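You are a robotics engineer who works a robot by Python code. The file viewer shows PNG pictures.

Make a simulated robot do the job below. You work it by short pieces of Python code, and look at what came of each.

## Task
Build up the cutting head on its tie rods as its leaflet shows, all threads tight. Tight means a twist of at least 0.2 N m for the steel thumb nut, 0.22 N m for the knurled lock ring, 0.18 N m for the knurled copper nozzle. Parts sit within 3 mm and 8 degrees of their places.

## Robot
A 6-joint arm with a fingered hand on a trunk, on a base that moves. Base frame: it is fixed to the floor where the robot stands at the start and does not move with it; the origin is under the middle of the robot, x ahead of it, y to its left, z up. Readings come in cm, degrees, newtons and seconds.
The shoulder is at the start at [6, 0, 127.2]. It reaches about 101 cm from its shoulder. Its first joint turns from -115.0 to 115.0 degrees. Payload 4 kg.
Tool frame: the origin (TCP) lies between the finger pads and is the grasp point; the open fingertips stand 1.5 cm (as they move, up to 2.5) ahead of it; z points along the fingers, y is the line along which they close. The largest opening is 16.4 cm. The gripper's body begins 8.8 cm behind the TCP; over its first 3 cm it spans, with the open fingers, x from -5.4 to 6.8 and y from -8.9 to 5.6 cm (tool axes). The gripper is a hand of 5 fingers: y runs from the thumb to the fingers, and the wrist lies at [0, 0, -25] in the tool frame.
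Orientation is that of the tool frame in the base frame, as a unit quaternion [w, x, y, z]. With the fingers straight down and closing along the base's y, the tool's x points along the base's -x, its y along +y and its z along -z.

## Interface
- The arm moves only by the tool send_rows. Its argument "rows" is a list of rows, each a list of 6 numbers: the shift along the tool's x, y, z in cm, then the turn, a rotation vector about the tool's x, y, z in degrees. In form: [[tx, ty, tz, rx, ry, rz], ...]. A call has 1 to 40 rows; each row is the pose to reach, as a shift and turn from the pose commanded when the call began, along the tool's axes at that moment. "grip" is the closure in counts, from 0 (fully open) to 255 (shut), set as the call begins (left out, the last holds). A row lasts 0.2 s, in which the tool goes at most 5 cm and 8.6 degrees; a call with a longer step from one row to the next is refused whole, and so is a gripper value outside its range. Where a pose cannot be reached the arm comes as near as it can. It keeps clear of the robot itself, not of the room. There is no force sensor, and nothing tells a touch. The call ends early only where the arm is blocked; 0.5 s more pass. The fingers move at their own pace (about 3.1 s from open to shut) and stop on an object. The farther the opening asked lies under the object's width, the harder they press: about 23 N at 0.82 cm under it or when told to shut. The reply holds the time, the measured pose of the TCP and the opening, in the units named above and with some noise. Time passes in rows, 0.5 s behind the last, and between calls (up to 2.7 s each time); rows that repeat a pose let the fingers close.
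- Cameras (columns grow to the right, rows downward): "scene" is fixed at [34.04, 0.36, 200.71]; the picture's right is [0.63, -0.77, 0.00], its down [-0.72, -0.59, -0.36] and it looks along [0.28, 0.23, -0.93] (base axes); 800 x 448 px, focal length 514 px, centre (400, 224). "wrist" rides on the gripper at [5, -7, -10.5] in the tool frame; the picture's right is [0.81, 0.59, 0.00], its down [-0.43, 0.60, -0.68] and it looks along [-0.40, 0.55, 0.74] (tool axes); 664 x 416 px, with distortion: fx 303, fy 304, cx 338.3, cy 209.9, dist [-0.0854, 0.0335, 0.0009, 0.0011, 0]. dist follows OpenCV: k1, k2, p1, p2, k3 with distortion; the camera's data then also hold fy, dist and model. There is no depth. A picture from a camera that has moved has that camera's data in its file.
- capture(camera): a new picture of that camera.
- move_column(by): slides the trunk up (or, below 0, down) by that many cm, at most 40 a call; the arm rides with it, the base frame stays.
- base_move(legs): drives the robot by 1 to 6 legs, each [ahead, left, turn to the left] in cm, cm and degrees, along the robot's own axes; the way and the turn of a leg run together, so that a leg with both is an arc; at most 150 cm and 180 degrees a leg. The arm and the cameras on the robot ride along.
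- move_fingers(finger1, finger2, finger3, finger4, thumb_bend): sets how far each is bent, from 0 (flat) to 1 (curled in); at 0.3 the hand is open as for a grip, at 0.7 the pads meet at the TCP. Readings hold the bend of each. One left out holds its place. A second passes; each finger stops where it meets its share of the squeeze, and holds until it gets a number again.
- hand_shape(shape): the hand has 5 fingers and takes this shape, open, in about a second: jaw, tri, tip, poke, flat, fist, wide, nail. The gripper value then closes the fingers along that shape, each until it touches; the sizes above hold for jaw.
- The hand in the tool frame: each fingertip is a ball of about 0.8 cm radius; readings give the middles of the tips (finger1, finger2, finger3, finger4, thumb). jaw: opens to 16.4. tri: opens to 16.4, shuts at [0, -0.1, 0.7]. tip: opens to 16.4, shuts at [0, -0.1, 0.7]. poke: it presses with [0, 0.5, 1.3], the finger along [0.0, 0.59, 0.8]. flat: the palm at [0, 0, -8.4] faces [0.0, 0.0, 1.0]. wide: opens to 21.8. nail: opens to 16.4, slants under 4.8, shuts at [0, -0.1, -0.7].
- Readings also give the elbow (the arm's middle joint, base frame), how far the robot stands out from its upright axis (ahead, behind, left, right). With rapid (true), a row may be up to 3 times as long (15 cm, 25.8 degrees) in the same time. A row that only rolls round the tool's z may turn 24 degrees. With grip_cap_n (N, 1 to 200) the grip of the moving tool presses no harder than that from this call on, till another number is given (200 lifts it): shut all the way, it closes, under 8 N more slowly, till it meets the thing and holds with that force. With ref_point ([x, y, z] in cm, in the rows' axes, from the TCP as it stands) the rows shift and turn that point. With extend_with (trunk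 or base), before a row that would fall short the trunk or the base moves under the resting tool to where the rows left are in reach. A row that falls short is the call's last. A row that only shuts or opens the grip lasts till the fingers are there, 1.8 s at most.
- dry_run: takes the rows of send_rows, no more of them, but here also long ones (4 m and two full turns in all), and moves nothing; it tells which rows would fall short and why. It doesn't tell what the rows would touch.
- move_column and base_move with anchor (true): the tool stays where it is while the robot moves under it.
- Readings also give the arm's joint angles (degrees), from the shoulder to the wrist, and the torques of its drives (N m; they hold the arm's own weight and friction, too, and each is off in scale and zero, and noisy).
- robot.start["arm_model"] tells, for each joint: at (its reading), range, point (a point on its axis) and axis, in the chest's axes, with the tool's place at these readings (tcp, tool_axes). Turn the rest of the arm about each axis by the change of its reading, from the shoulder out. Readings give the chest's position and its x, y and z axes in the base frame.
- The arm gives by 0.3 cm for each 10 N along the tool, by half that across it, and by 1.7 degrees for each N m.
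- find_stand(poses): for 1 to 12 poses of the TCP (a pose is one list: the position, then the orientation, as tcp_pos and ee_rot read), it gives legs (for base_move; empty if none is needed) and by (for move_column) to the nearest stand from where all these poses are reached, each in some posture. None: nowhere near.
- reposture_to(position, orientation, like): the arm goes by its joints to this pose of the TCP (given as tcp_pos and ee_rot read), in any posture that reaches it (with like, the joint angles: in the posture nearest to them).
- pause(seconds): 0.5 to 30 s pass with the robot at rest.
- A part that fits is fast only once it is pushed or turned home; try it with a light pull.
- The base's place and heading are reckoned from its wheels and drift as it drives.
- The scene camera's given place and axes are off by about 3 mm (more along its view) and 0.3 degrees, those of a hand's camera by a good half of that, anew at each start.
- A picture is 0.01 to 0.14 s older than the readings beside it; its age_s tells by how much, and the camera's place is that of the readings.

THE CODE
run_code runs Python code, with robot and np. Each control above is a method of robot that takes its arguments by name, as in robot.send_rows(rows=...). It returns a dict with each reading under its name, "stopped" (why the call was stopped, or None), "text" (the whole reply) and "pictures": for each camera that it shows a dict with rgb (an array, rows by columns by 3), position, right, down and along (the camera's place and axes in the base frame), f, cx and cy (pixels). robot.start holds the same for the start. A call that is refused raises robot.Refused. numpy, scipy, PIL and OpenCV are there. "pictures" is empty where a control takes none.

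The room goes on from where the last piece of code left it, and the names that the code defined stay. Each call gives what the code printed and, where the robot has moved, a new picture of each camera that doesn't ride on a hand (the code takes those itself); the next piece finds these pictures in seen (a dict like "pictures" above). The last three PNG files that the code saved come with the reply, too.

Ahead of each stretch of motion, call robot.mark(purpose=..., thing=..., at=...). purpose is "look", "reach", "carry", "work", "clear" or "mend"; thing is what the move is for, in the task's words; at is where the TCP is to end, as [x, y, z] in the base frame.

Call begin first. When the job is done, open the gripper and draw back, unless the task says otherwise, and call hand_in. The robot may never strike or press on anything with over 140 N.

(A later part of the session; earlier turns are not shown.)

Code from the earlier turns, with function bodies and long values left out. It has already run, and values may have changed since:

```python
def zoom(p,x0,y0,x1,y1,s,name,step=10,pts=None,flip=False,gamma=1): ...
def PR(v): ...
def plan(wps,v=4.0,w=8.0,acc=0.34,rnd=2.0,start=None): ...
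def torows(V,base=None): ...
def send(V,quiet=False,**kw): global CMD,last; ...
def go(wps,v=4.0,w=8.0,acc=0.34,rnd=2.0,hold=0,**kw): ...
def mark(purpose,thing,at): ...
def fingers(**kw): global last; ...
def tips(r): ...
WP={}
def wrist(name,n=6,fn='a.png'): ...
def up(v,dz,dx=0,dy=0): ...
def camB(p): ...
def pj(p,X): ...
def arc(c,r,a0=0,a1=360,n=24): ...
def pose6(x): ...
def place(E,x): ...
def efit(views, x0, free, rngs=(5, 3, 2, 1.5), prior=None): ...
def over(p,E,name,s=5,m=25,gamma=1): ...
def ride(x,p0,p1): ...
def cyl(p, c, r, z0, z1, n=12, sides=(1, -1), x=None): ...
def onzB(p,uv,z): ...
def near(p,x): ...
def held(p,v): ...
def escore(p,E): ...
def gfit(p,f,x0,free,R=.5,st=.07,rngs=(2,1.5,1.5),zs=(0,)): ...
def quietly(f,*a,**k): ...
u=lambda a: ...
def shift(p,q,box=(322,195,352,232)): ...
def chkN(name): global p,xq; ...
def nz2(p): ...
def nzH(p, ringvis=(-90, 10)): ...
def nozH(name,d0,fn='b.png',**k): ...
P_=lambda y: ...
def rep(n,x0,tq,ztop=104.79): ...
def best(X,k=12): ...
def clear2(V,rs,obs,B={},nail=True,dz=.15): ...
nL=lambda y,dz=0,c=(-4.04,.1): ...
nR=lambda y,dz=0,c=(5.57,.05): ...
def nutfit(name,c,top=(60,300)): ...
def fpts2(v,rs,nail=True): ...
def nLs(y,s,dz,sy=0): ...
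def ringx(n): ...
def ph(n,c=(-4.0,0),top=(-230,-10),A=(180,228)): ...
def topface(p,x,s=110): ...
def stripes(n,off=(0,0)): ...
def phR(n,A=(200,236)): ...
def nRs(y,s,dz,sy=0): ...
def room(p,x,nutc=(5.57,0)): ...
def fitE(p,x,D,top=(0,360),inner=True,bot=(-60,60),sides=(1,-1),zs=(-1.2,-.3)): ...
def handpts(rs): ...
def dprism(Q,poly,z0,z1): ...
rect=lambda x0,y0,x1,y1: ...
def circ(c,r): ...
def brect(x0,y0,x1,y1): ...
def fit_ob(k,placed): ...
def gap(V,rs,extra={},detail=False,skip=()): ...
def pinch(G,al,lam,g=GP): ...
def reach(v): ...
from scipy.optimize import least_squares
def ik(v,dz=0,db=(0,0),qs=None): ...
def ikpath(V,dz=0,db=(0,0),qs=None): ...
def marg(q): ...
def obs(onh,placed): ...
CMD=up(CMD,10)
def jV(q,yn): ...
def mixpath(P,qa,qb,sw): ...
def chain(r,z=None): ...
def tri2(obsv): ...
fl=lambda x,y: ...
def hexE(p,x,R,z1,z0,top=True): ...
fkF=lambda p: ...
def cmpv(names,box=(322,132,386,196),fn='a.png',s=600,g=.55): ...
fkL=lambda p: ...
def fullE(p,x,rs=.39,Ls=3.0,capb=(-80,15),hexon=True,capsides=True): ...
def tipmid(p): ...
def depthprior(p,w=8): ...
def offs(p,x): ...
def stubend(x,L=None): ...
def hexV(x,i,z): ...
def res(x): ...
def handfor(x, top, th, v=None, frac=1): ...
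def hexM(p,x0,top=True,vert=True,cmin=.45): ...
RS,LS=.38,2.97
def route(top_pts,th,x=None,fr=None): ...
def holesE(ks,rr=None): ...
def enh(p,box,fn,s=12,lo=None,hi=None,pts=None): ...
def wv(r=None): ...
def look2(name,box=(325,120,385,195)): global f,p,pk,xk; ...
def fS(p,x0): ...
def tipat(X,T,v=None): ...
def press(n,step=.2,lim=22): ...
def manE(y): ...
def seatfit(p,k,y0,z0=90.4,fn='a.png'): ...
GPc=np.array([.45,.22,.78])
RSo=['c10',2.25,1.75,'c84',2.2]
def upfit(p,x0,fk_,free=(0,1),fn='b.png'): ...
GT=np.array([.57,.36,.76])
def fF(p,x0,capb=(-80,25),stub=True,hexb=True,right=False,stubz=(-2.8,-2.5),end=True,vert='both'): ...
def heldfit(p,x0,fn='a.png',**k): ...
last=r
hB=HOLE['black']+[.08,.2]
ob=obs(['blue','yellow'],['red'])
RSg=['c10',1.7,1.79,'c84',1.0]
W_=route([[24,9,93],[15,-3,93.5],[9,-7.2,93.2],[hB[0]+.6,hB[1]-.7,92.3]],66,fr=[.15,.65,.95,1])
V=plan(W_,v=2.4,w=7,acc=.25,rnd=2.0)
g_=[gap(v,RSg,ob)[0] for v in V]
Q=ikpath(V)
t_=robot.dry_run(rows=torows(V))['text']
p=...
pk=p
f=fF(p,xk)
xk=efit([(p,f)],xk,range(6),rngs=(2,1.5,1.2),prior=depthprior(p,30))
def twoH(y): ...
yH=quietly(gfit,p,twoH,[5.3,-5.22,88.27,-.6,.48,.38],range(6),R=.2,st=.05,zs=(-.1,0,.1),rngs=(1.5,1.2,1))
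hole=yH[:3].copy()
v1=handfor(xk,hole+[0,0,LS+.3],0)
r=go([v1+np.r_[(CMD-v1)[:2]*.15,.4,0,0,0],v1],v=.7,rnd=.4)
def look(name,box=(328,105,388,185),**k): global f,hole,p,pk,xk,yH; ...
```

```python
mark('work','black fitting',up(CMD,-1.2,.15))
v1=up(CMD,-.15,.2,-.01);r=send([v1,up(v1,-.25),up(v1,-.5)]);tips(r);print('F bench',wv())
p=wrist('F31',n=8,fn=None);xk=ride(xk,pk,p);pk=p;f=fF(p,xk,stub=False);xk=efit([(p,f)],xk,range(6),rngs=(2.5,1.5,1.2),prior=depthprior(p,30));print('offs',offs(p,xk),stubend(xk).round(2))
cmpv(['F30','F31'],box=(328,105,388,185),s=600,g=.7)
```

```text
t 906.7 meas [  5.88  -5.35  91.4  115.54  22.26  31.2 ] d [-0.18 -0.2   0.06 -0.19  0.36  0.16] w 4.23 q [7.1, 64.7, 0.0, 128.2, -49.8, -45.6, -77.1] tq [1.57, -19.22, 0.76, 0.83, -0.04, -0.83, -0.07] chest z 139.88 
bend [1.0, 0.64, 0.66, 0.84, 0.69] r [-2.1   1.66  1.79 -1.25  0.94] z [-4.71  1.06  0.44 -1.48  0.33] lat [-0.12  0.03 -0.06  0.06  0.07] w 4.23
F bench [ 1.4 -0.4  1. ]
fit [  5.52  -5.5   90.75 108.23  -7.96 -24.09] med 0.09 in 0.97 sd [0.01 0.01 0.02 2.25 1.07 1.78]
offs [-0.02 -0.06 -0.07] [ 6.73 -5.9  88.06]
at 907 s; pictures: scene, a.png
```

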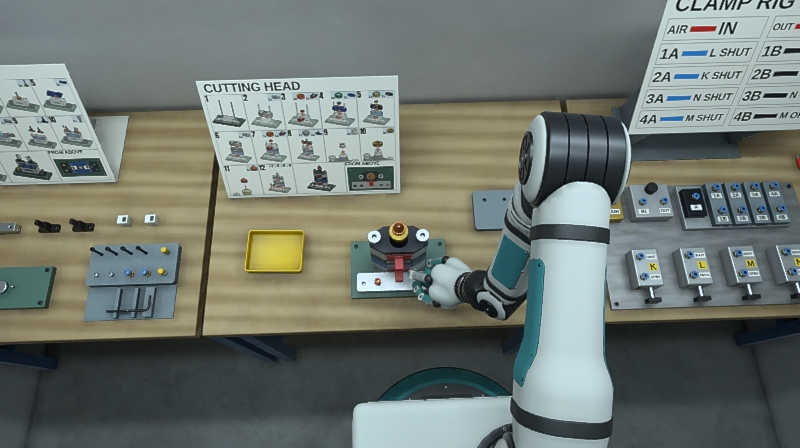

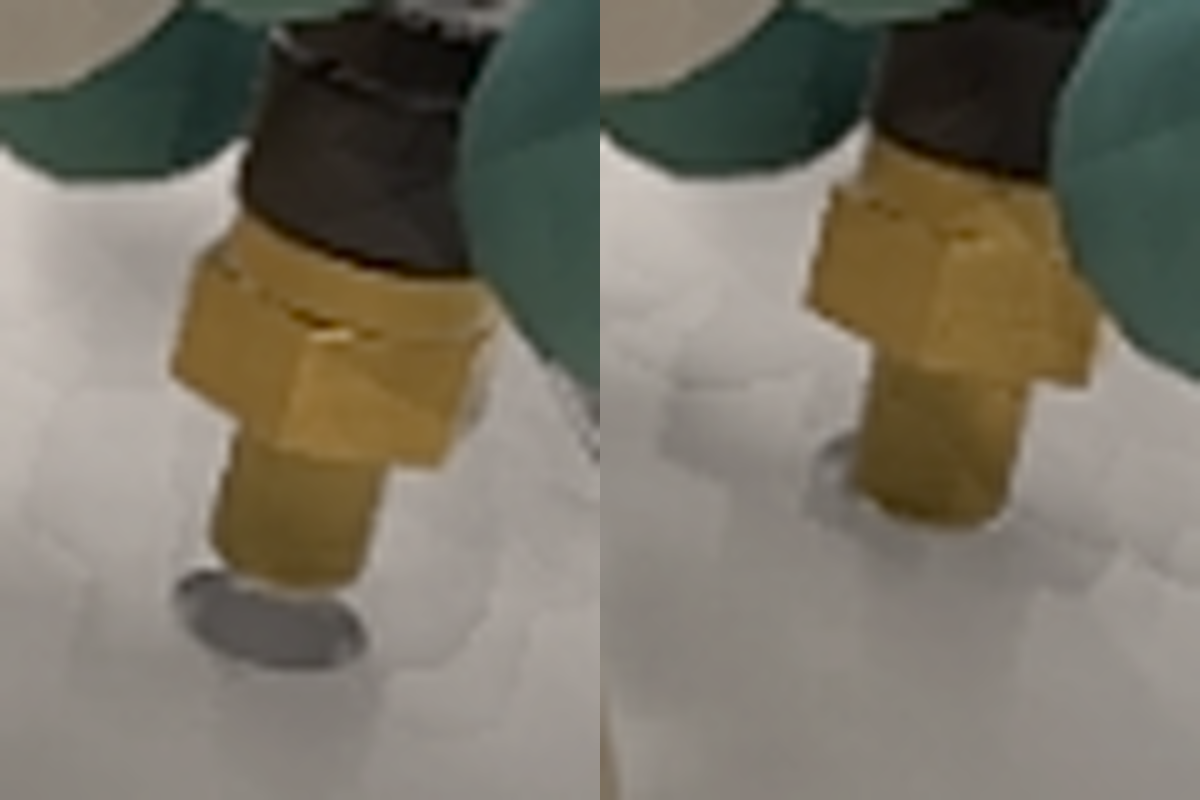

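```python
p=wrist('F31',n=16,fn=None)
zoom(p,300,40,400,200,6,'b.png',step=10,flip=True,gamma=.7)
def oneY(y): return np.r_[arc(y[:3]+np.r_[3.2*u(y[3]),0],y[5],0,360,24),arc(y[:3],y[4],200,300,8)]
yH2=quietly(gfit,p,oneY,yH,[0,1],R=.4,st=.05,rngs=(1.5,1.2,1))
f=fF(p,xk,vert=True);x=xk.copy()
for lx,ly in [(-8,-24),(-4,-12),(0,-5)]:
    x=xk.copy();x[4:]=lx,ly;x[3]=100;x[:3]=xk[:3]-pose6(xk)[1][:,2]*1.6+pose6(x)[1][:,2]*1.6;x=quietly(gfit,p,fF(p,x,vert=True),x,[0,1,2],R=.2,st=.05,zs=(-.2,-.1,0,.1,.2))
    x=efit([(p,fF(p,x,vert=True))],x,range(6),rngs=(2.5,2,1.5,1.2),prior=depthprior(p,30));print(offs(p,x),stubend(x).round(2))
over(p,np.r_[fF(p,x)(x),twoH(yH2)[:24]],'a.png',s=12,m=20,gamma=.6)
```

```text
fit [ 5.55 -5.47 88.36 -0.49  0.47  0.38] med 0.18 in 0.97 sd [0.01 0.  ]
fit [  4.77  -5.18  90.78 100.    -8.   -24.  ] med 0.19 in 0.78 sd [0.08 0.02 0.03]
fit [  5.46  -5.4   91.17  89.18  -3.81 -13.09] med 0.16 in 0.89 sd [0.01 0.01 0.01 2.42 0.32 0.57]
[-0.05 -0.15 -0.5 ] [ 6.13 -5.59 88.29]
fit [  5.38  -5.36  90.97 100.    -4.   -12.  ] med 0.28 in 0.85 sd [0.1  0.03 0.04]
fit [ 5.57 -5.45 91.   87.75  1.07  0.1 ] med 0.12 in 0.96 sd [0.01 0.01 0.01 2.61 0.27 0.56]
[-0.04 -0.13 -0.32] [ 5.56 -5.39 88.03]
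fit [  4.73  -5.2   90.63 100.     0.    -5.  ] med 0.22 in 0.87 sd [0.11 0.04 0.05]
fit [ 5.57 -5.45 90.99 86.14  1.34  0.89] med 0.15 in 0.93 sd [0.01 0.01 0.01 2.87 0.27 0.54]
[-0.04 -0.13 -0.3 ] [ 5.53 -5.38 88.02]
at 907 s; pictures: b.png, a.png
```

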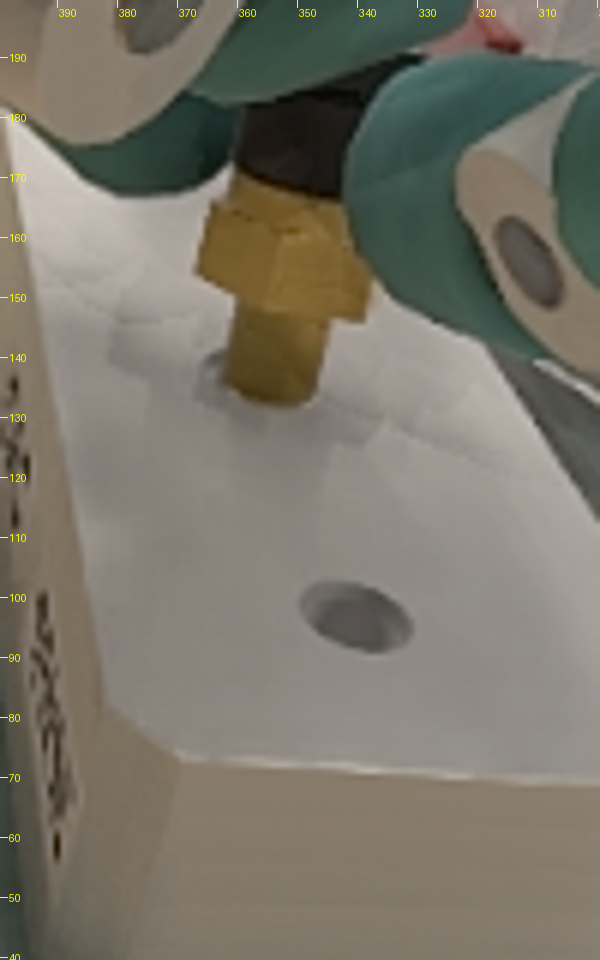

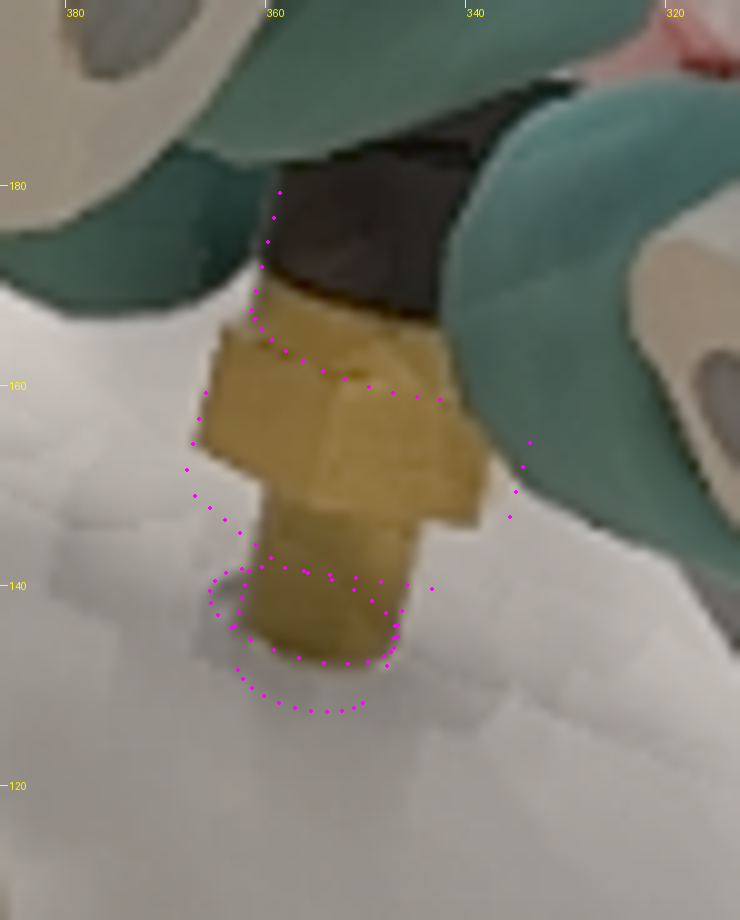

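```python
def ptfit(p,uv,x0,pr):
    a=near(p,x0);i0=int(np.round(a/60))
    def res(x):
        t,R=pose6(x);an=np.radians(near(p,x))
        P_=[hexV(x,i0-1,-2.07),hexV(x,i0,-2.07),hexV(x,i0+1,-2.07),t+R@[.33*np.cos(an),.33*np.sin(an),-LS],t+R@[.67*np.cos(an),.67*np.sin(an),-1.16]]
        return np.r_[(pj(p,P_)-uv).ravel(),pr(x)]
    s=least_squares(res,x0);print(s.x.round(2),s.fun.round(1));return s.x
uv=np.array([(367.2,154.3),(354.2,147.8),(338.5,146.2),(354.8,131.9),(348.5,167.3)])
x0=np.r_[5.5,-5.45,91.2,105,-4,-13]
x=ptfit(p,uv,x0,depthprior(p,30));f=fF(p,x,vert=True)
xa=efit([(p,f)],x,range(6),rngs=(1.5,1.2),prior=depthprior(p,30));print(offs(p,xa),stubend(xa).round(2))
xb_=efit([(p,f)],xa,range(6),rngs=(1.5,1.2),prior=lambda x:np.array([1*(stubend(x)[2]-88.33)*30]));print(offs(p,xb_),stubend(xb_).round(2),yH2[:3].round(2))
over(p,np.r_[f(xa),twoH(yH2)[:24]],'a.png',s=14,m=14,gamma=.6)
```

```text
[ 5.48 -5.57 91.3  93.94  2.56 -5.27] [ 0.  -0.5  0.5 -0.2 -0.4  0.4  0.3  0.2 -0.4  0.   0. ]
fit [ 5.52 -5.5  91.28 92.4   1.4  -3.04] med 0.13 in 1.0 sd [0.01 0.01 0.01 1.8  0.33 0.35]
[-0.03 -0.09 -0.6 ] [ 5.68 -5.43 88.32]
fit [ 5.54 -5.51 91.29 92.57  1.38 -2.88] med 0.12 in 0.98 sd [0.03 0.02 0.01 1.84 0.37 0.42]
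[-0.05 -0.08 -0.6 ] [ 5.69 -5.43 88.32] [ 5.55 -5.47 88.36]
at 907 s; pictures: a.png
```

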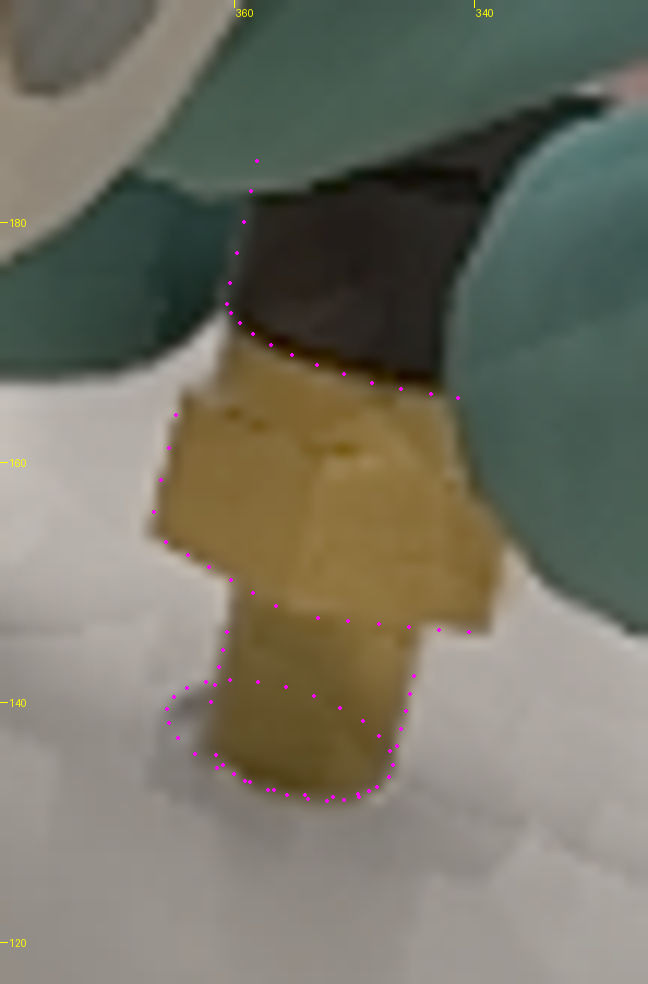

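```python
xk=xa.copy();pk=p;yH=yH2.copy();hole=yH[:3].copy()
v1=handfor(xk,hole+[0,0,LS+.15],0);print((v1-CMD).round(2))
r=send([up(CMD,.2),up(v1,.03,-.04,-.02)]);tips(r)
def look(name,box=(328,110,388,190),ang=(190,330),**k):
    global p,pk,xk,f,yH,hole
    p=wrist(name,n=10,fn=None);xk=ride(xk,pk,p);pk=p;f=fF(p,xk,**k);xk=efit([(p,f)],xk,range(6),rngs=(2,1.5,1.2),prior=depthprior(p,30))
    g=lambda y:np.r_[arc(y[:3]+np.r_[3.2*u(y[3]),0],y[5],0,360,24),arc(y[:3],y[4],*ang,10)]
    yH=quietly(gfit,p,g,yH,[0,1],R=.35,st=.05,rngs=(1.5,1.2,1));hole=yH[:3].copy()
    print('offs',offs(p,xk),'stub end',stubend(xk).round(2),'hole',hole.round(2))
    zoom(p,*box,12,'a.png',step=10,flip=True,gamma=.75,pts=pj(p,np.r_[f(xk),twoH(yH)][:,:3]))
look('F32',vert=True,ang=(250,430))
```

```text
[ 0.04  0.03  0.16 -1.   -1.02  2.8 ]
t 907.6 meas [  5.9   -5.21  91.62 114.63  21.18  33.77] d [-0.16 -0.07  0.09 -0.11  0.3  -0.06] w 4.25 q [8.8, 65.1, 0.0, 127.2, -55.2, -45.9, -72.7] tq [1.63, -19.38, 0.68, 0.39, -0.21, -1.03, -0.04] chest z 139.88 
bend [1.0, 0.64, 0.66, 0.84, 0.69] r [-2.1   1.68  1.79 -1.25  0.94] z [-4.71  1.06  0.44 -1.48  0.33] lat [-0.12  0.17 -0.06  0.06  0.07] w 4.25
fit [ 5.58 -5.48 91.47 93.82 -0.38  0.4 ] med 0.18 in 0.98 sd [0.01 0.01 0.01 1.73 0.36 0.44]
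fit [ 5.53 -5.41 88.36 -0.49  0.47  0.38] med 0.15 in 1.0 sd [0.01 0.  ]
offs [-0.04 -0.13 -0.59] stub end [ 5.56 -5.5  88.5 ] hole [ 5.53 -5.41 88.36]
at 908 s; pictures: scene, a.png
```

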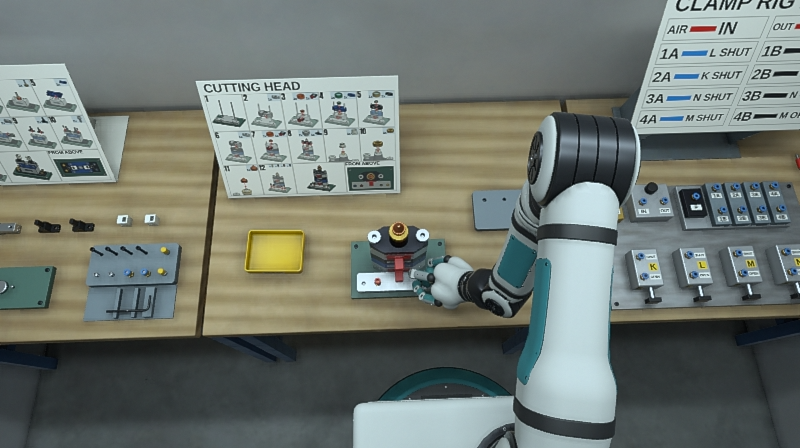

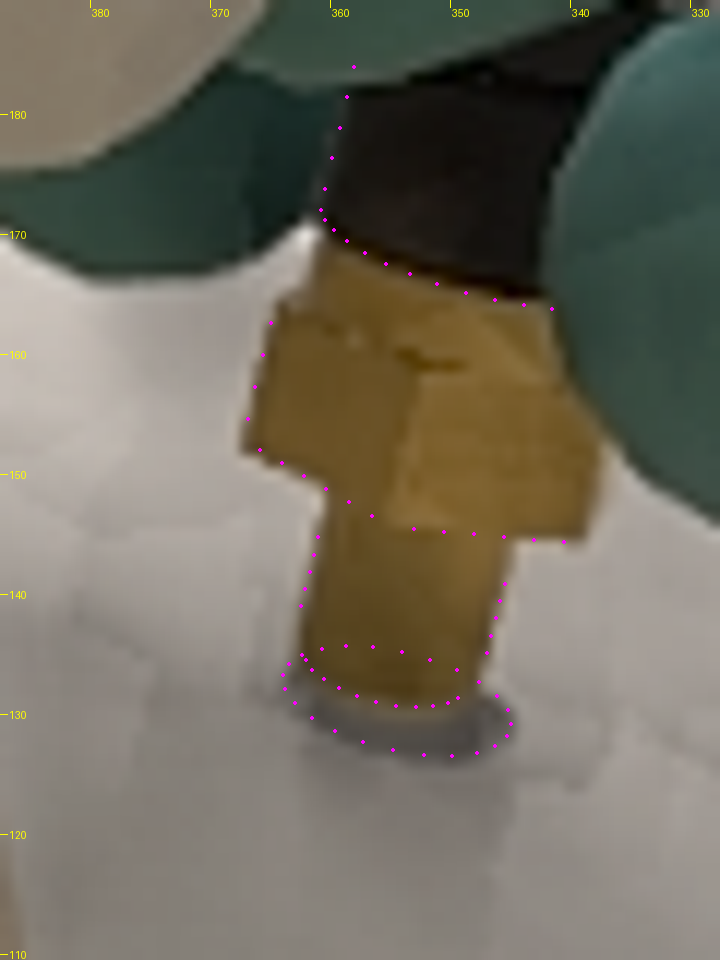

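```python
v1=up(CMD,-.08,-.03,.12);r=send([v1,up(v1,-.15),up(v1,-.3)]);tips(r);print('F bench',wv())
look('F33',vert=True,ang=(250,430),stub=False)
```

```text
t 908.7 meas [  5.98  -4.98  91.39 114.73  21.25  33.75] d [-0.04  0.05  0.24 -0.    0.37 -0.08] w 4.25 q [8.8, 65.5, 0.0, 126.5, -55.4, -45.8, -72.4] tq [1.25, -19.84, 0.86, 0.48, 0.05, -1.04, -0.1] chest z 139.88 
bend [1.0, 0.64, 0.66, 0.84, 0.69] r [-2.1   1.67  1.79 -1.25  0.94] z [-4.71  1.06  0.44 -1.48  0.33] lat [-0.12 -0.   -0.06  0.06  0.07] w 4.25
F bench [0.8 0.7 0.8]
fit [ 5.48 -5.11 91.18 83.   -3.16 -3.03] med 0.17 in 0.97 sd [0.01 0.02 0.01 5.14 0.91 1.17]
fit [ 5.5  -5.35 88.36 -0.49  0.47  0.38] med 0.15 in 1.0 sd [0.01 0.  ]
offs [-0.03 -0.11 -0.53] stub end [ 5.63 -5.27 88.22] hole [ 5.5  -5.35 88.36]
at 909 s; pictures: scene, a.png
```

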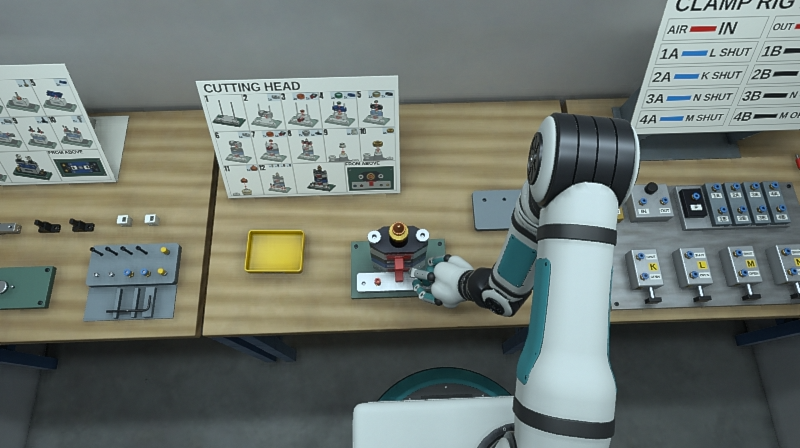

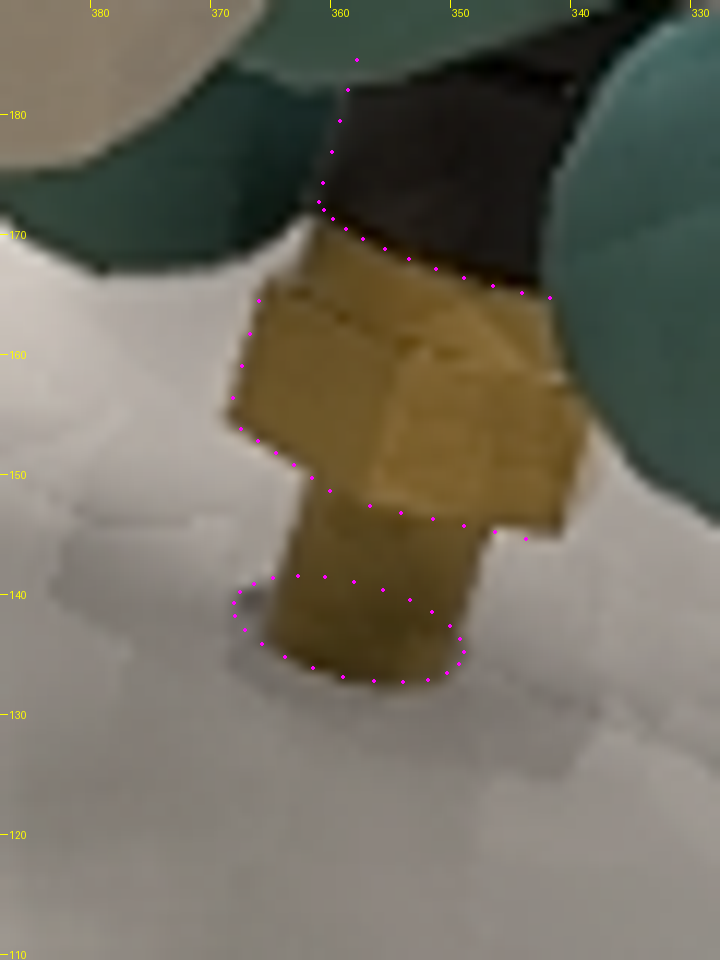

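```python
v1=up(CMD,-.03,-.06,-.2);r=send([v1,up(v1,-.12),up(v1,-.24)]);tips(r);print('F bench',wv())
look('F34',vert=True,ang=(250,430),stub=False)
```

```text
t 909.5 meas [  5.89  -5.26  91.02 114.73  21.25  33.75] d [-0.08 -0.03  0.14 -0.    0.37 -0.08] w 4.25 q [8.8, 66.2, 0.0, 126.4, -54.9, -46.2, -73.1] tq [1.46, -19.7, 0.65, 0.76, -0.13, -1.05, -0.08] chest z 139.88 
bend [1.0, 0.64, 0.66, 0.84, 0.69] r [-2.1   1.61  1.79 -1.25  0.94] z [-4.71  0.98  0.44 -1.48  0.33] lat [-0.12  0.18 -0.06  0.06  0.07] w 4.25
F bench [ 1.1 -0.3  2.2]
fit [ 5.59 -5.59 90.91 90.7   3.88 -1.47] med 0.19 in 1.0 sd [0.02 0.02 0.01 4.3  1.02 1.03]
fit [ 5.44 -5.37 88.36 -0.49  0.47  0.38] med 0.08 in 1.0 sd [0.01 0.  ]
offs [-0.03 -0.1  -0.56] stub end [ 5.67 -5.39 87.94] hole [ 5.44 -5.37 88.36]
at 910 s; pictures: scene, a.png
```

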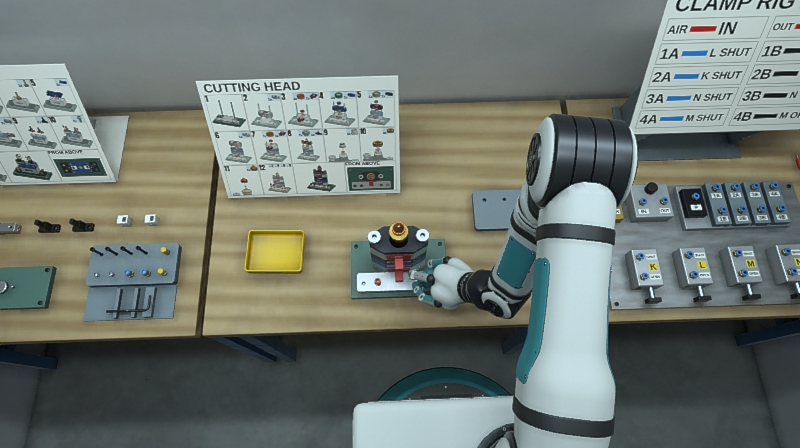

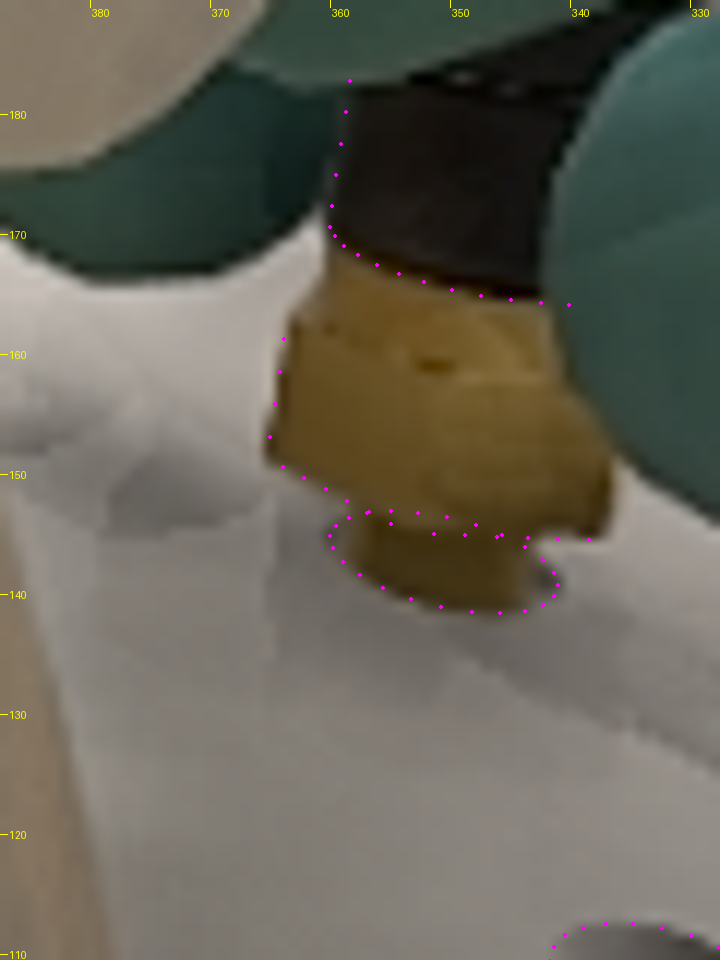

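```python
v1=up(CMD,-.12,0,.06);r=send([v1,up(v1,-.17),up(v1,-.33)]);tips(r);print('F bench',wv())
look('F35',vert=True,ang=(250,260),stub=False)
```

```text
t 910.4 meas [  5.87  -5.07  90.7  114.73  21.25  33.75] d [-0.1   0.1   0.27 -0.    0.37 -0.08] w 4.22 q [8.7, 66.9, 0.0, 125.8, -54.8, -46.2, -73.1] tq [1.22, -19.0, 0.8, 0.73, -0.27, -0.86, -0.09] chest z 139.89 
bend [1.0, 0.64, 0.66, 0.84, 0.69] r [-2.1   1.54  1.79 -1.25  0.94] z [-4.71  0.99  0.44 -1.48  0.33] lat [-0.12  0.07 -0.06  0.06  0.07] w 4.22
F bench [ 0.2 -0.5  0.5]
fit [ 5.63 -5.49 90.49 96.73  6.45 11.16] med 0.2 in 0.94 sd [0.02 0.03 0.01 3.11 1.33 1.36]
fit [ 5.56 -5.37 88.36 -0.49  0.47  0.38] med 0.2 in 1.0 sd [0.01 0.01]
offs [-0.   -0.01 -0.61] stub end [ 5.06 -5.16 87.6 ] hole [ 5.56 -5.37 88.36]
at 910 s; pictures: scene, a.png
```

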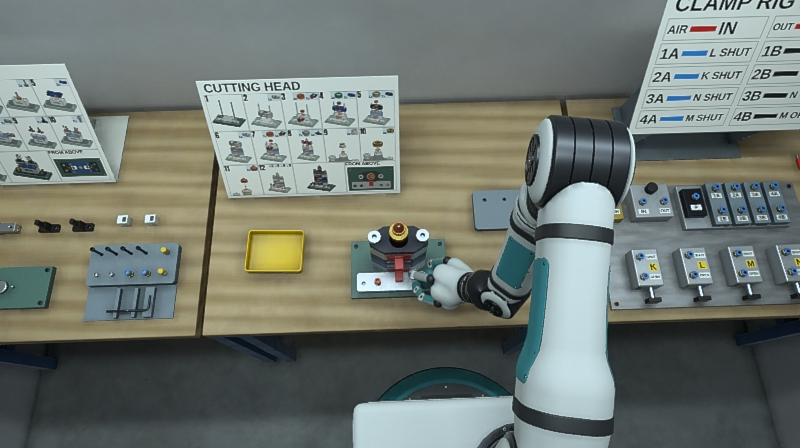

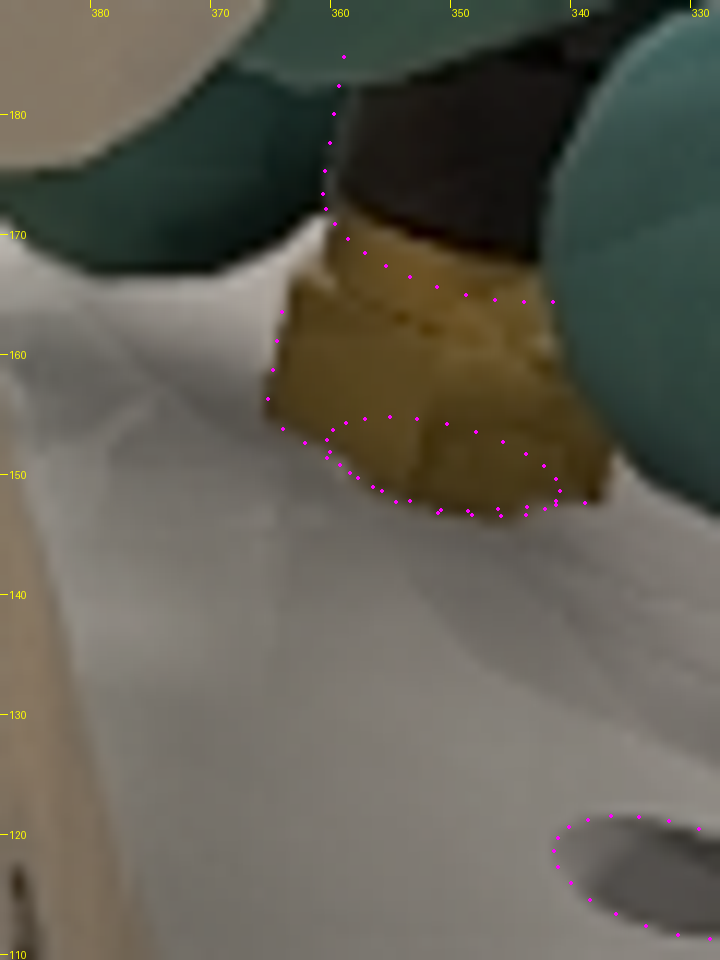

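```python
r=fingers(finger2=0.63,thumb_bend=0.63)
T3=np.array(last['fingertips'][2])+[.08,.1,0]
ns=['F29','F30','F31','F32','F33','F34','F35']
of=np.mean([held(WP[n],T3)[:3]-(PR(WP[n]['cmd'])[0]+PR(WP[n]['cmd'])[1]@T3) for n in ns],0);print(of.round(2))
hole=np.array([5.48,-5.37,88.36]);top=hole[2]+2.07+.17
fo={'fit':(circ(hole[:2],.7),88.2,top-.1),**obs([],['red'])}
for al,lam in [(316,30),(310,30),(322,30),(316,33)]:
    v=tipat([*hole[:2],top+.1],T3,pinch([0,0,0],al,lam));print(al,lam,gap(up(v,.1),RSo,fo,detail=1.2))
vP=tipat([*hole[:2],top+.8+.3],T3,pinch([0,0,0],316,30))
W_=[up(CMD,1.1),up(vP,.45),vP];V=plan(W_,v=.8,w=3.5,rnd=.5);print((vP-CMD).round(2),[gap(up(v,.15),RSo,fo) for v in V])
```

```text
bend [1.0, 0.62, 0.66, 0.84, 0.64] r [-2.1   2.18  1.79 -1.25  2.06] z [-4.71  1.03  0.44 -1.48  0.62] lat [-0.12 -0.03 -0.06  0.06  0.02] w 4.83
[-0.08  0.03  0.17]
316 30 {'man': (0.22, 1), 'fit': (-1.03, 2)}
310 30 {'man': (0.22, 4), 'fit': (-1.03, 2)}
322 30 {'man': (0.21, 1), 'fit': (-1.03, 2)}
316 33 {'man': (0.13, 1), 'fit': (-1.03, 2)}
[  1.42  -0.44   0.77   3.27  -0.04 -12.25] [(0.11, 'fit', 1), (0.15, 'fit', 1), (0.2, 'fit', 1), (0.18, 'fit', 1), (0.29, 'fit', 1), (0.29, 'fit', 2), (0.02, 'fit', 2)]
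at 912 s; pictures: scene
```

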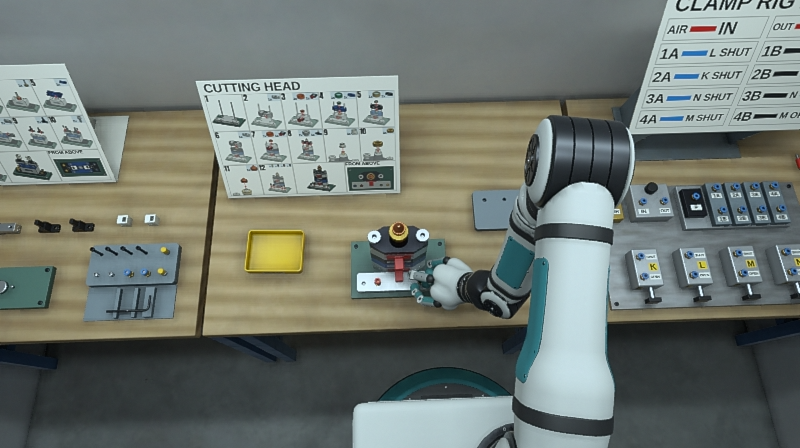

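```python
mark('work','black fitting',up(vP,-1))
r=send(V);tq0=np.array(r['joint torques']);tips(r)
p=wrist('F36',n=8,fn=None)
def seat2(p,yH,z0,fn='a.png',vert='both'):
    # inner fitting seen along the manifold: its hole lies 3.2 from the free outer hole
    g_=lambda y:arc(y[:3]+np.r_[3.2*u(y[3]),0],y[5],0,360,24)
    y=quietly(gfit,p,g_,yH,[0,1],R=.35,st=.05,rngs=(1.5,1.2,1));hl=y[:3]
    x0=np.r_[hl[:2],hl[2]+z0,0,0,0];fa=lambda x:np.r_[place(arc([0,0,-1.16],.67,near(p,x)-60,near(p,x)+60,14),x),cyl(p,(0,0),.67,-1.1,-.8,4,x=x)]
    c=camB(p)[0][:2]-hl[:2];c/=np.linalg.norm(c);s_=np.array([-c[1],c[0]])
    bs=max((escore(p,np.r_[fa(x0+np.r_[d*s_,dz,0,0,0]),hexE(p,x0+np.r_[d*s_,dz,yy,0,0],.8,-1.5,-2.07)]),d,dz,yy) for d in (-.1,0,.1) for dz in np.arange(-.3,.31,.05) for yy in range(0,60,6));x0+=np.r_[bs[1]*s_,bs[2],bs[3],0,0]
    g=hexM(p,x0,vert=vert)(.8,-1.5,-2.07);f=lambda x:np.r_[fa(x),place(g,x)]
    def pr(x):
        t,R=pose6(x);b_=t-R[:,2]*2.3;return np.r_[30*((b_[:2]-hl[:2])@c),.5*(np.array([x[5],-x[4]])@c)]
    x=efit([(p,f)],x0,range(6),rngs=(2,1.5,1.2),prior=pr);t,R=pose6(x);b_=t-R[:,2]*2.07
    print('hole',hl.round(2),'hex underside',b_.round(2),'proud',round(b_[2]-hl[2],2))
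    if fn: over(p,np.r_[f(x),g_(y)],fn,s=9,m=18,gamma=.6)
    return x,y
xs,y_=seat2(p,yH,2.2);print('tip3',held(p,np.array(r['fingertips'][2])+[.08,.1,0])[:3].round(2))
```

```text
t 913.5 meas [  7.34  -5.56  91.33 117.86  20.77  21.58] d [-0.05  0.05  0.13 -0.14 -0.07 -0.  ] w 4.88 q [2.6, 61.5, 0.0, 130.9, -36.6, -39.4, -86.6] tq [0.93, -18.86, 0.76, 0.25, 0.01, -0.86, -0.1] chest z 139.88 
bend [1.0, 0.63, 0.66, 0.84, 0.63] r [-2.1   2.14  1.79 -1.25  2.14] z [-4.71  0.76  0.44 -1.48  0.61] lat [-0.12  0.02 -0.06  0.06 -0.01] w 4.88
fit [ 5.48 -5.28 88.36 -0.49  0.47  0.38] med 0.05 in 1.0 sd [0.01 0.  ]
fit [ 5.48 -5.29 90.58 36.3   0.54  0.05] med 0.1 in 1.0 sd [0.02 0.01 0.01 1.   0.51 0.53]
hole [ 5.48 -5.28 88.36] hex underside [ 5.48 -5.27 88.51] proud 0.15
tip3 [ 5.5  -5.33 91.75]
at 914 s; pictures: scene, a.png
```

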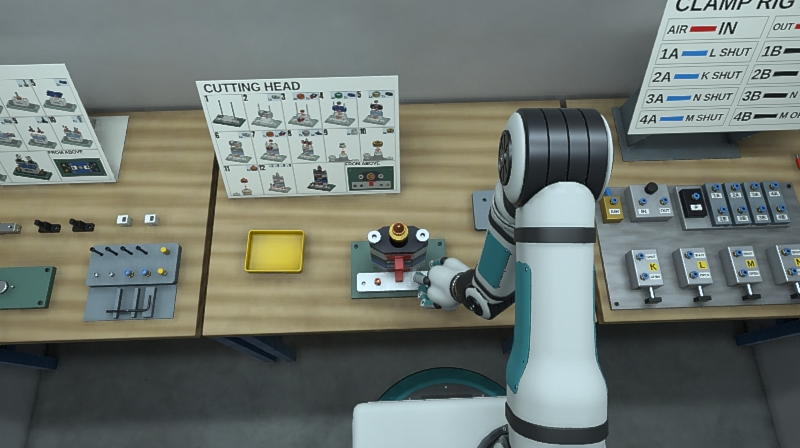

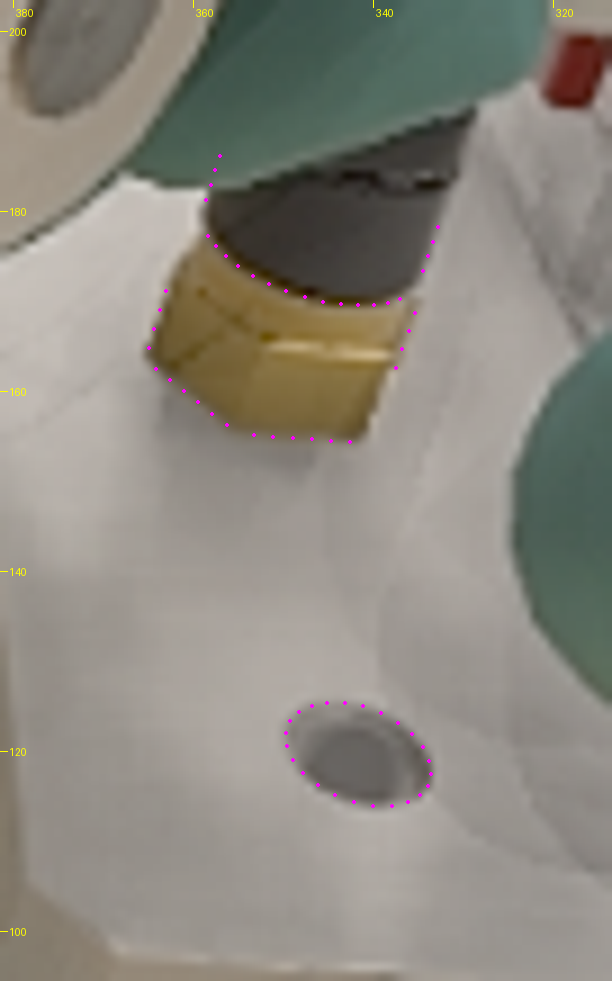

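```python
r=send([up(CMD,-.3),up(CMD,-.55),up(CMD,-.75)],quiet=True);print(wv(),r['fingertips'][2])
press(3,lim=11)
p=wrist('F37',n=8,fn=None);xs,y_=seat2(p,y_,2.12)
```

```text
[ 1.2  1.3 -9.4] [-1.35, 1.32, 0.4]
cmd z 90.25 tip3 [ 5.52 -5.17 91.26] F [  3.2   1.8 -12.1] f3 [-1.37  1.3   0.52] [1.0, 0.63, 0.66, 0.84, 0.63]
fit [ 5.45 -5.28 88.36 -0.49  0.47  0.38] med 0.09 in 1.0 sd [0.01 0.01]
fit [ 5.47 -5.25 90.46 37.33 -1.13  0.57] med 0.07 in 1.0 sd [0.02 0.01 0.01 0.99 0.46 0.51]
hole [ 5.45 -5.28 88.36] hex underside [ 5.45 -5.29 88.39] proud 0.04
at 915 s; pictures: scene, a.png
```

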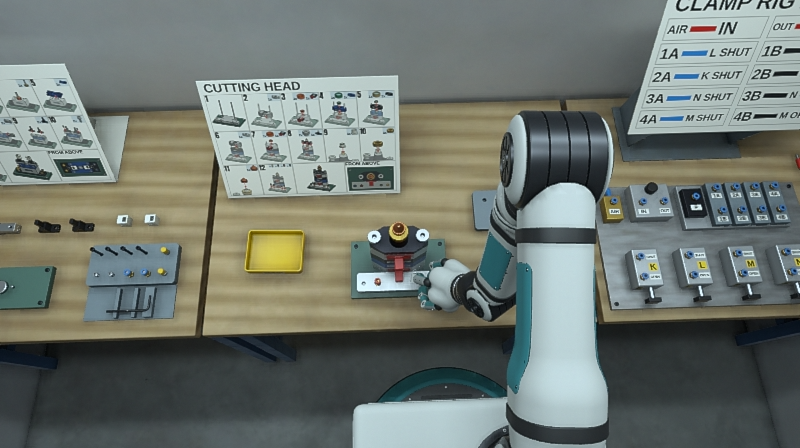

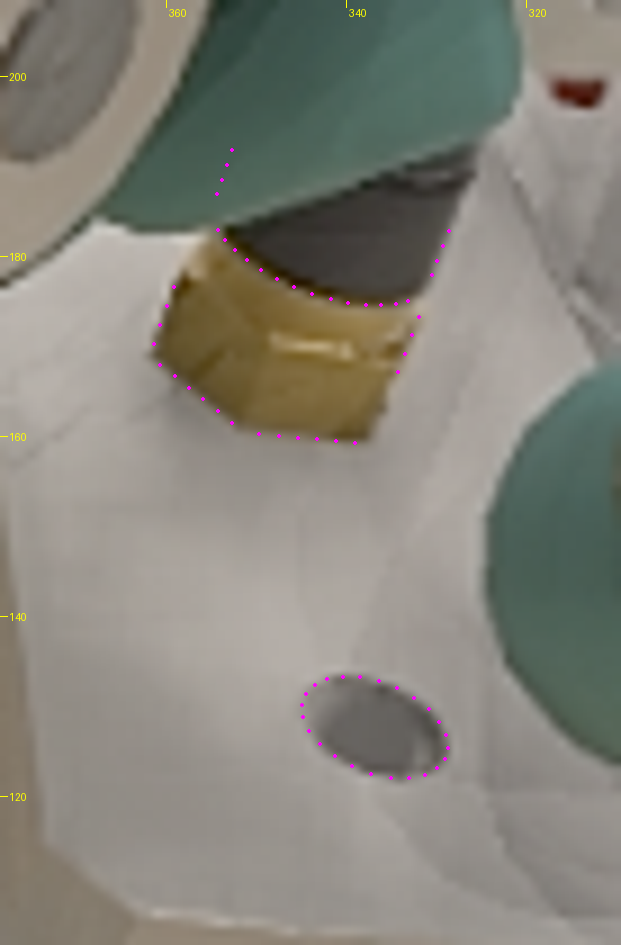

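```python
def pullcheck(name,top,al,fo,box=(305,105,405,195),dep=.6):
    global tq0,p,r
    vC=tipat(np.array(top)-[0,0,dep],GPc,pinch([0,0,0],al,37))
    W_=[up(CMD,1.15),up(vC,1.0),vC];V=plan(W_,v=.8,w=3.5,rnd=.5);g_=[gap(up(v,.15),RSo,{k:o for k,o in fo.items() if k!='fit'},skip=('man',)) for v in V];print(min(g_),[gap(up(v,.15),RSo,fo)[0] for v in V])
    if min(g_)[0]<.3: return
    r=send(V);tq0=np.array(r['joint torques']);p=wrist(name+'a',n=6,fn=None)
    r=fingers(finger2=0.69,thumb_bend=0.685);print(wv())
    r=send([up(CMD,.2),up(CMD,.35),up(CMD,.5)],quiet=True);tips(r);print('pull',wv())
    p=wrist(name+'b',n=6,fn=None);cmpv([name+'a',name+'b'],box=box,s=700,fn='b.png')
fo={'fit':(circ([5.47,-5.28],.7),88.2,90.35),**obs([],['red'])}
pullcheck('F38',[5.47,-5.28,90.45],317,fo)
for n in 'ab': xs,y_=seat2(WP['F38'+n],y_,2.12,vert=True)
```

```text
(0.8, 'fl1', 2) [-0.56, -0.1, 0.31, 0.16, 0.1, 0.1, -0.01]
t 916.8 meas [  5.83  -5.14  90.73 118.76  25.51  26.97] d [-0.09  0.04  0.21 -0.24  0.27 -0.09] w 4.88 q [3.8, 66.0, 0.0, 129.4, -38.9, -48.1, -88.1] tq [1.35, -19.21, 0.93, 0.67, -0.1, -0.96, -0.07] chest z 139.9 
bend [1.0, 0.65, 0.66, 0.84, 0.7] r [-2.1   1.68  1.84 -1.25  1.22] z [-4.71  0.72  0.42 -1.48  0.72] lat [-0.12 -0.06 -0.34  0.06 -0.02] w 4.54
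[ 0.2 -0.3  0.4]
bend [1.0, 0.65, 0.66, 0.84, 0.7] r [-2.1   1.61  1.84 -1.25  1.05] z [-4.71  0.85  0.42 -1.48  0.59] lat [-0.12  0.03 -0.34  0.06  0.08] w 4.38
pull [-0.7 -0.4  1.3]
fit [ 5.36 -5.41 88.36 -0.49  0.47  0.38] med 0.1 in 1.0 sd [0.01 0.01]
fit [ 5.39 -5.42 90.45 36.49  0.39  0.66] med 0.1 in 1.0 sd [0.03 0.02 0.01 2.46 0.8  0.81]
hole [ 5.36 -5.41 88.36] hex underside [ 5.36 -5.4  88.38] proud 0.02
fit [ 5.47 -5.31 88.36 -0.49  0.47  0.38] med 0.05 in 1.0 sd [0.01 0.  ]
fit [ 5.49 -5.31 90.45 36.34 -0.    0.47] med 0.08 in 0.95 sd [0.03 0.02 0.01 2.41 0.81 0.64]
hole [ 5.47 -5.31 88.36] hex underside [ 5.47 -5.31 88.38] proud 0.02
at 919 s; pictures: scene, b.png, a.png
```

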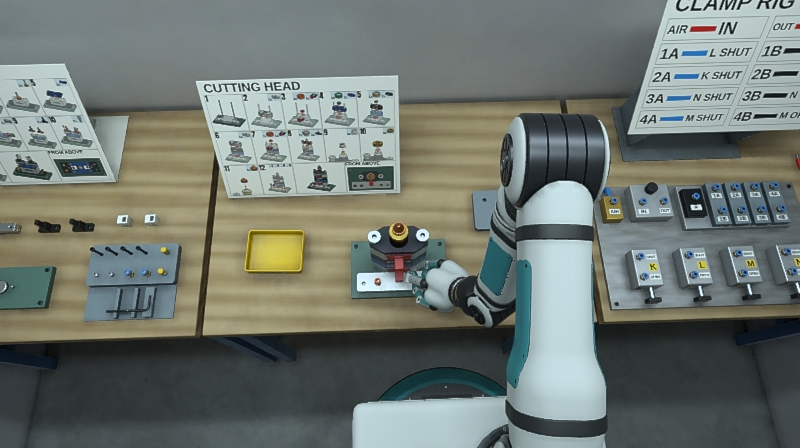

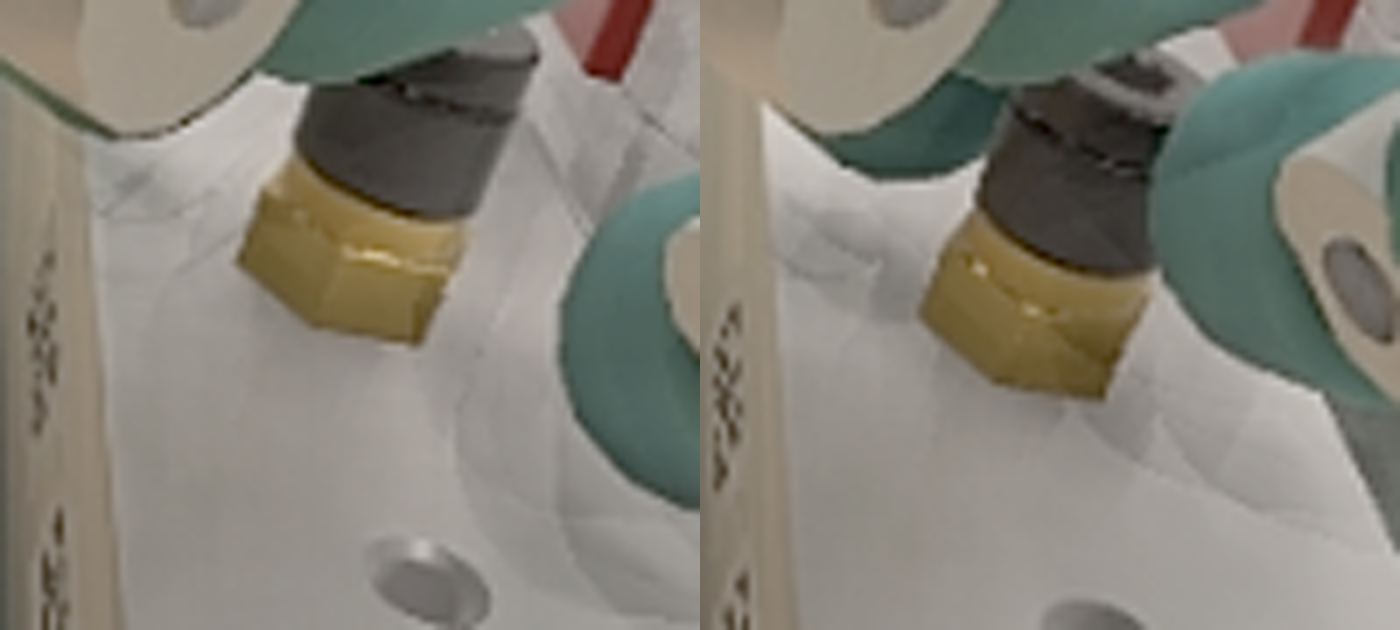

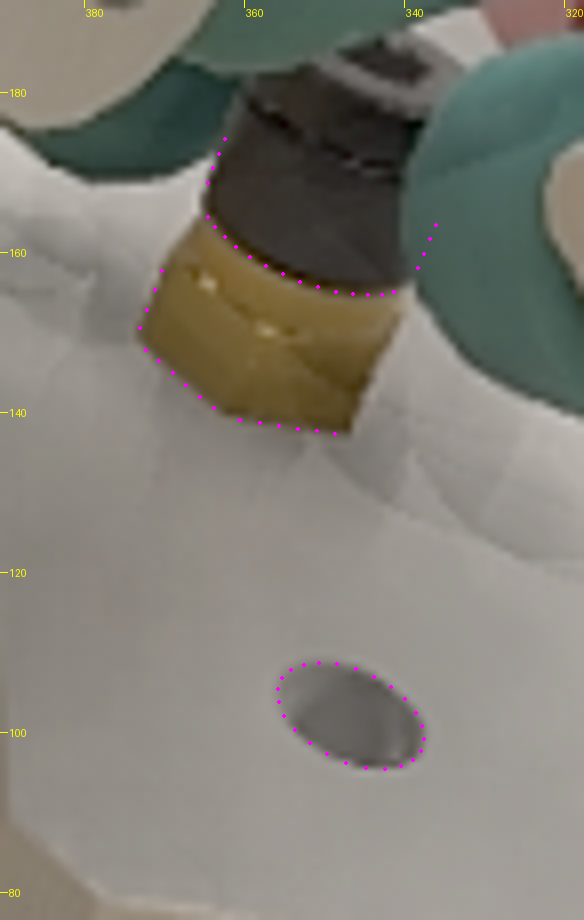

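```python
mark('clear','black fitting',up(CMD,3,3,-2.5))
r=fingers(finger2=0.63,thumb_bend=0.63)
of=np.array([0.,0.,.17])
vB=tipat([31.81,14.67,88.03],GT,pinch([0,0,0],245,37))
def mixo(pos,a,b_,s): return np.r_[pos,a[3:]+(b_[3:]-a[3:])*s]
W_=[up(CMD,1.6,.4,-.35),up(CMD,2.8,3,-2),mixo([18,-1,94.5],CMD,vB,.45),mixo(vB[:3]+[-3.5,-5,5],CMD,vB,.92),up(vB,2.2)]
V=plan(W_,v=3.2,w=7.5,acc=.25,rnd=1.5);ob=obs(['blue','yellow'],['red','black']);g_=[gap(v,RSo,ob)[0] for v in V];print(len(V),g_)
Q=ikpath(V);print(min(marg(q).min() for q in Q),Q[:,5].round(0))
if min(g_[1:])>0.3:
    mark('reach','blue fitting',vB);r=send(V);tips(r);p=wrist('F39')
```

```text
bend [1.0, 0.62, 0.66, 0.84, 0.64] r [-2.1   2.16  1.84 -1.25  2.3 ] z [-4.71  0.92  0.42 -1.48  0.62] lat [-0.12  0.1  -0.34  0.06 -0.03] w 4.99
17 [0.2, 1.24, 2.93, 3.55, 3.62, 3.8, 5.01, 6.77, 7.57, 7.29, 6.19, 5.6, 5.45, 4.2, 2.41, 1.19, 0.74]
12.103952812036624 [-48. -47. -47. -44. -42. -40. -38. -37. -35. -33. -32. -32. -31. -30. -29. -28. -28.]
t 923.9 meas [ 32.14  14.31  90.95  46.79  33.66 -15.34] d [-0.1  -0.03  0.02 -0.21  0.13  0.3 ] w 4.87 q [14.2, 66.6, 0.0, 104.2, 12.9, -28.1, -74.6] tq [0.9, -24.22, 0.89, -2.44, 0.13, -1.03, -0.08] chest z 139.99 
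bend [1.0, 0.63, 0.66, 0.84, 0.63] r [-2.1   2.31  1.84 -1.25  2.22] z [-4.71  0.71  0.42 -1.48  0.56] lat [-0.12  0.04 -0.34  0.06  0.01] w 4.87
at 924 s; pictures: scene, a.png
```

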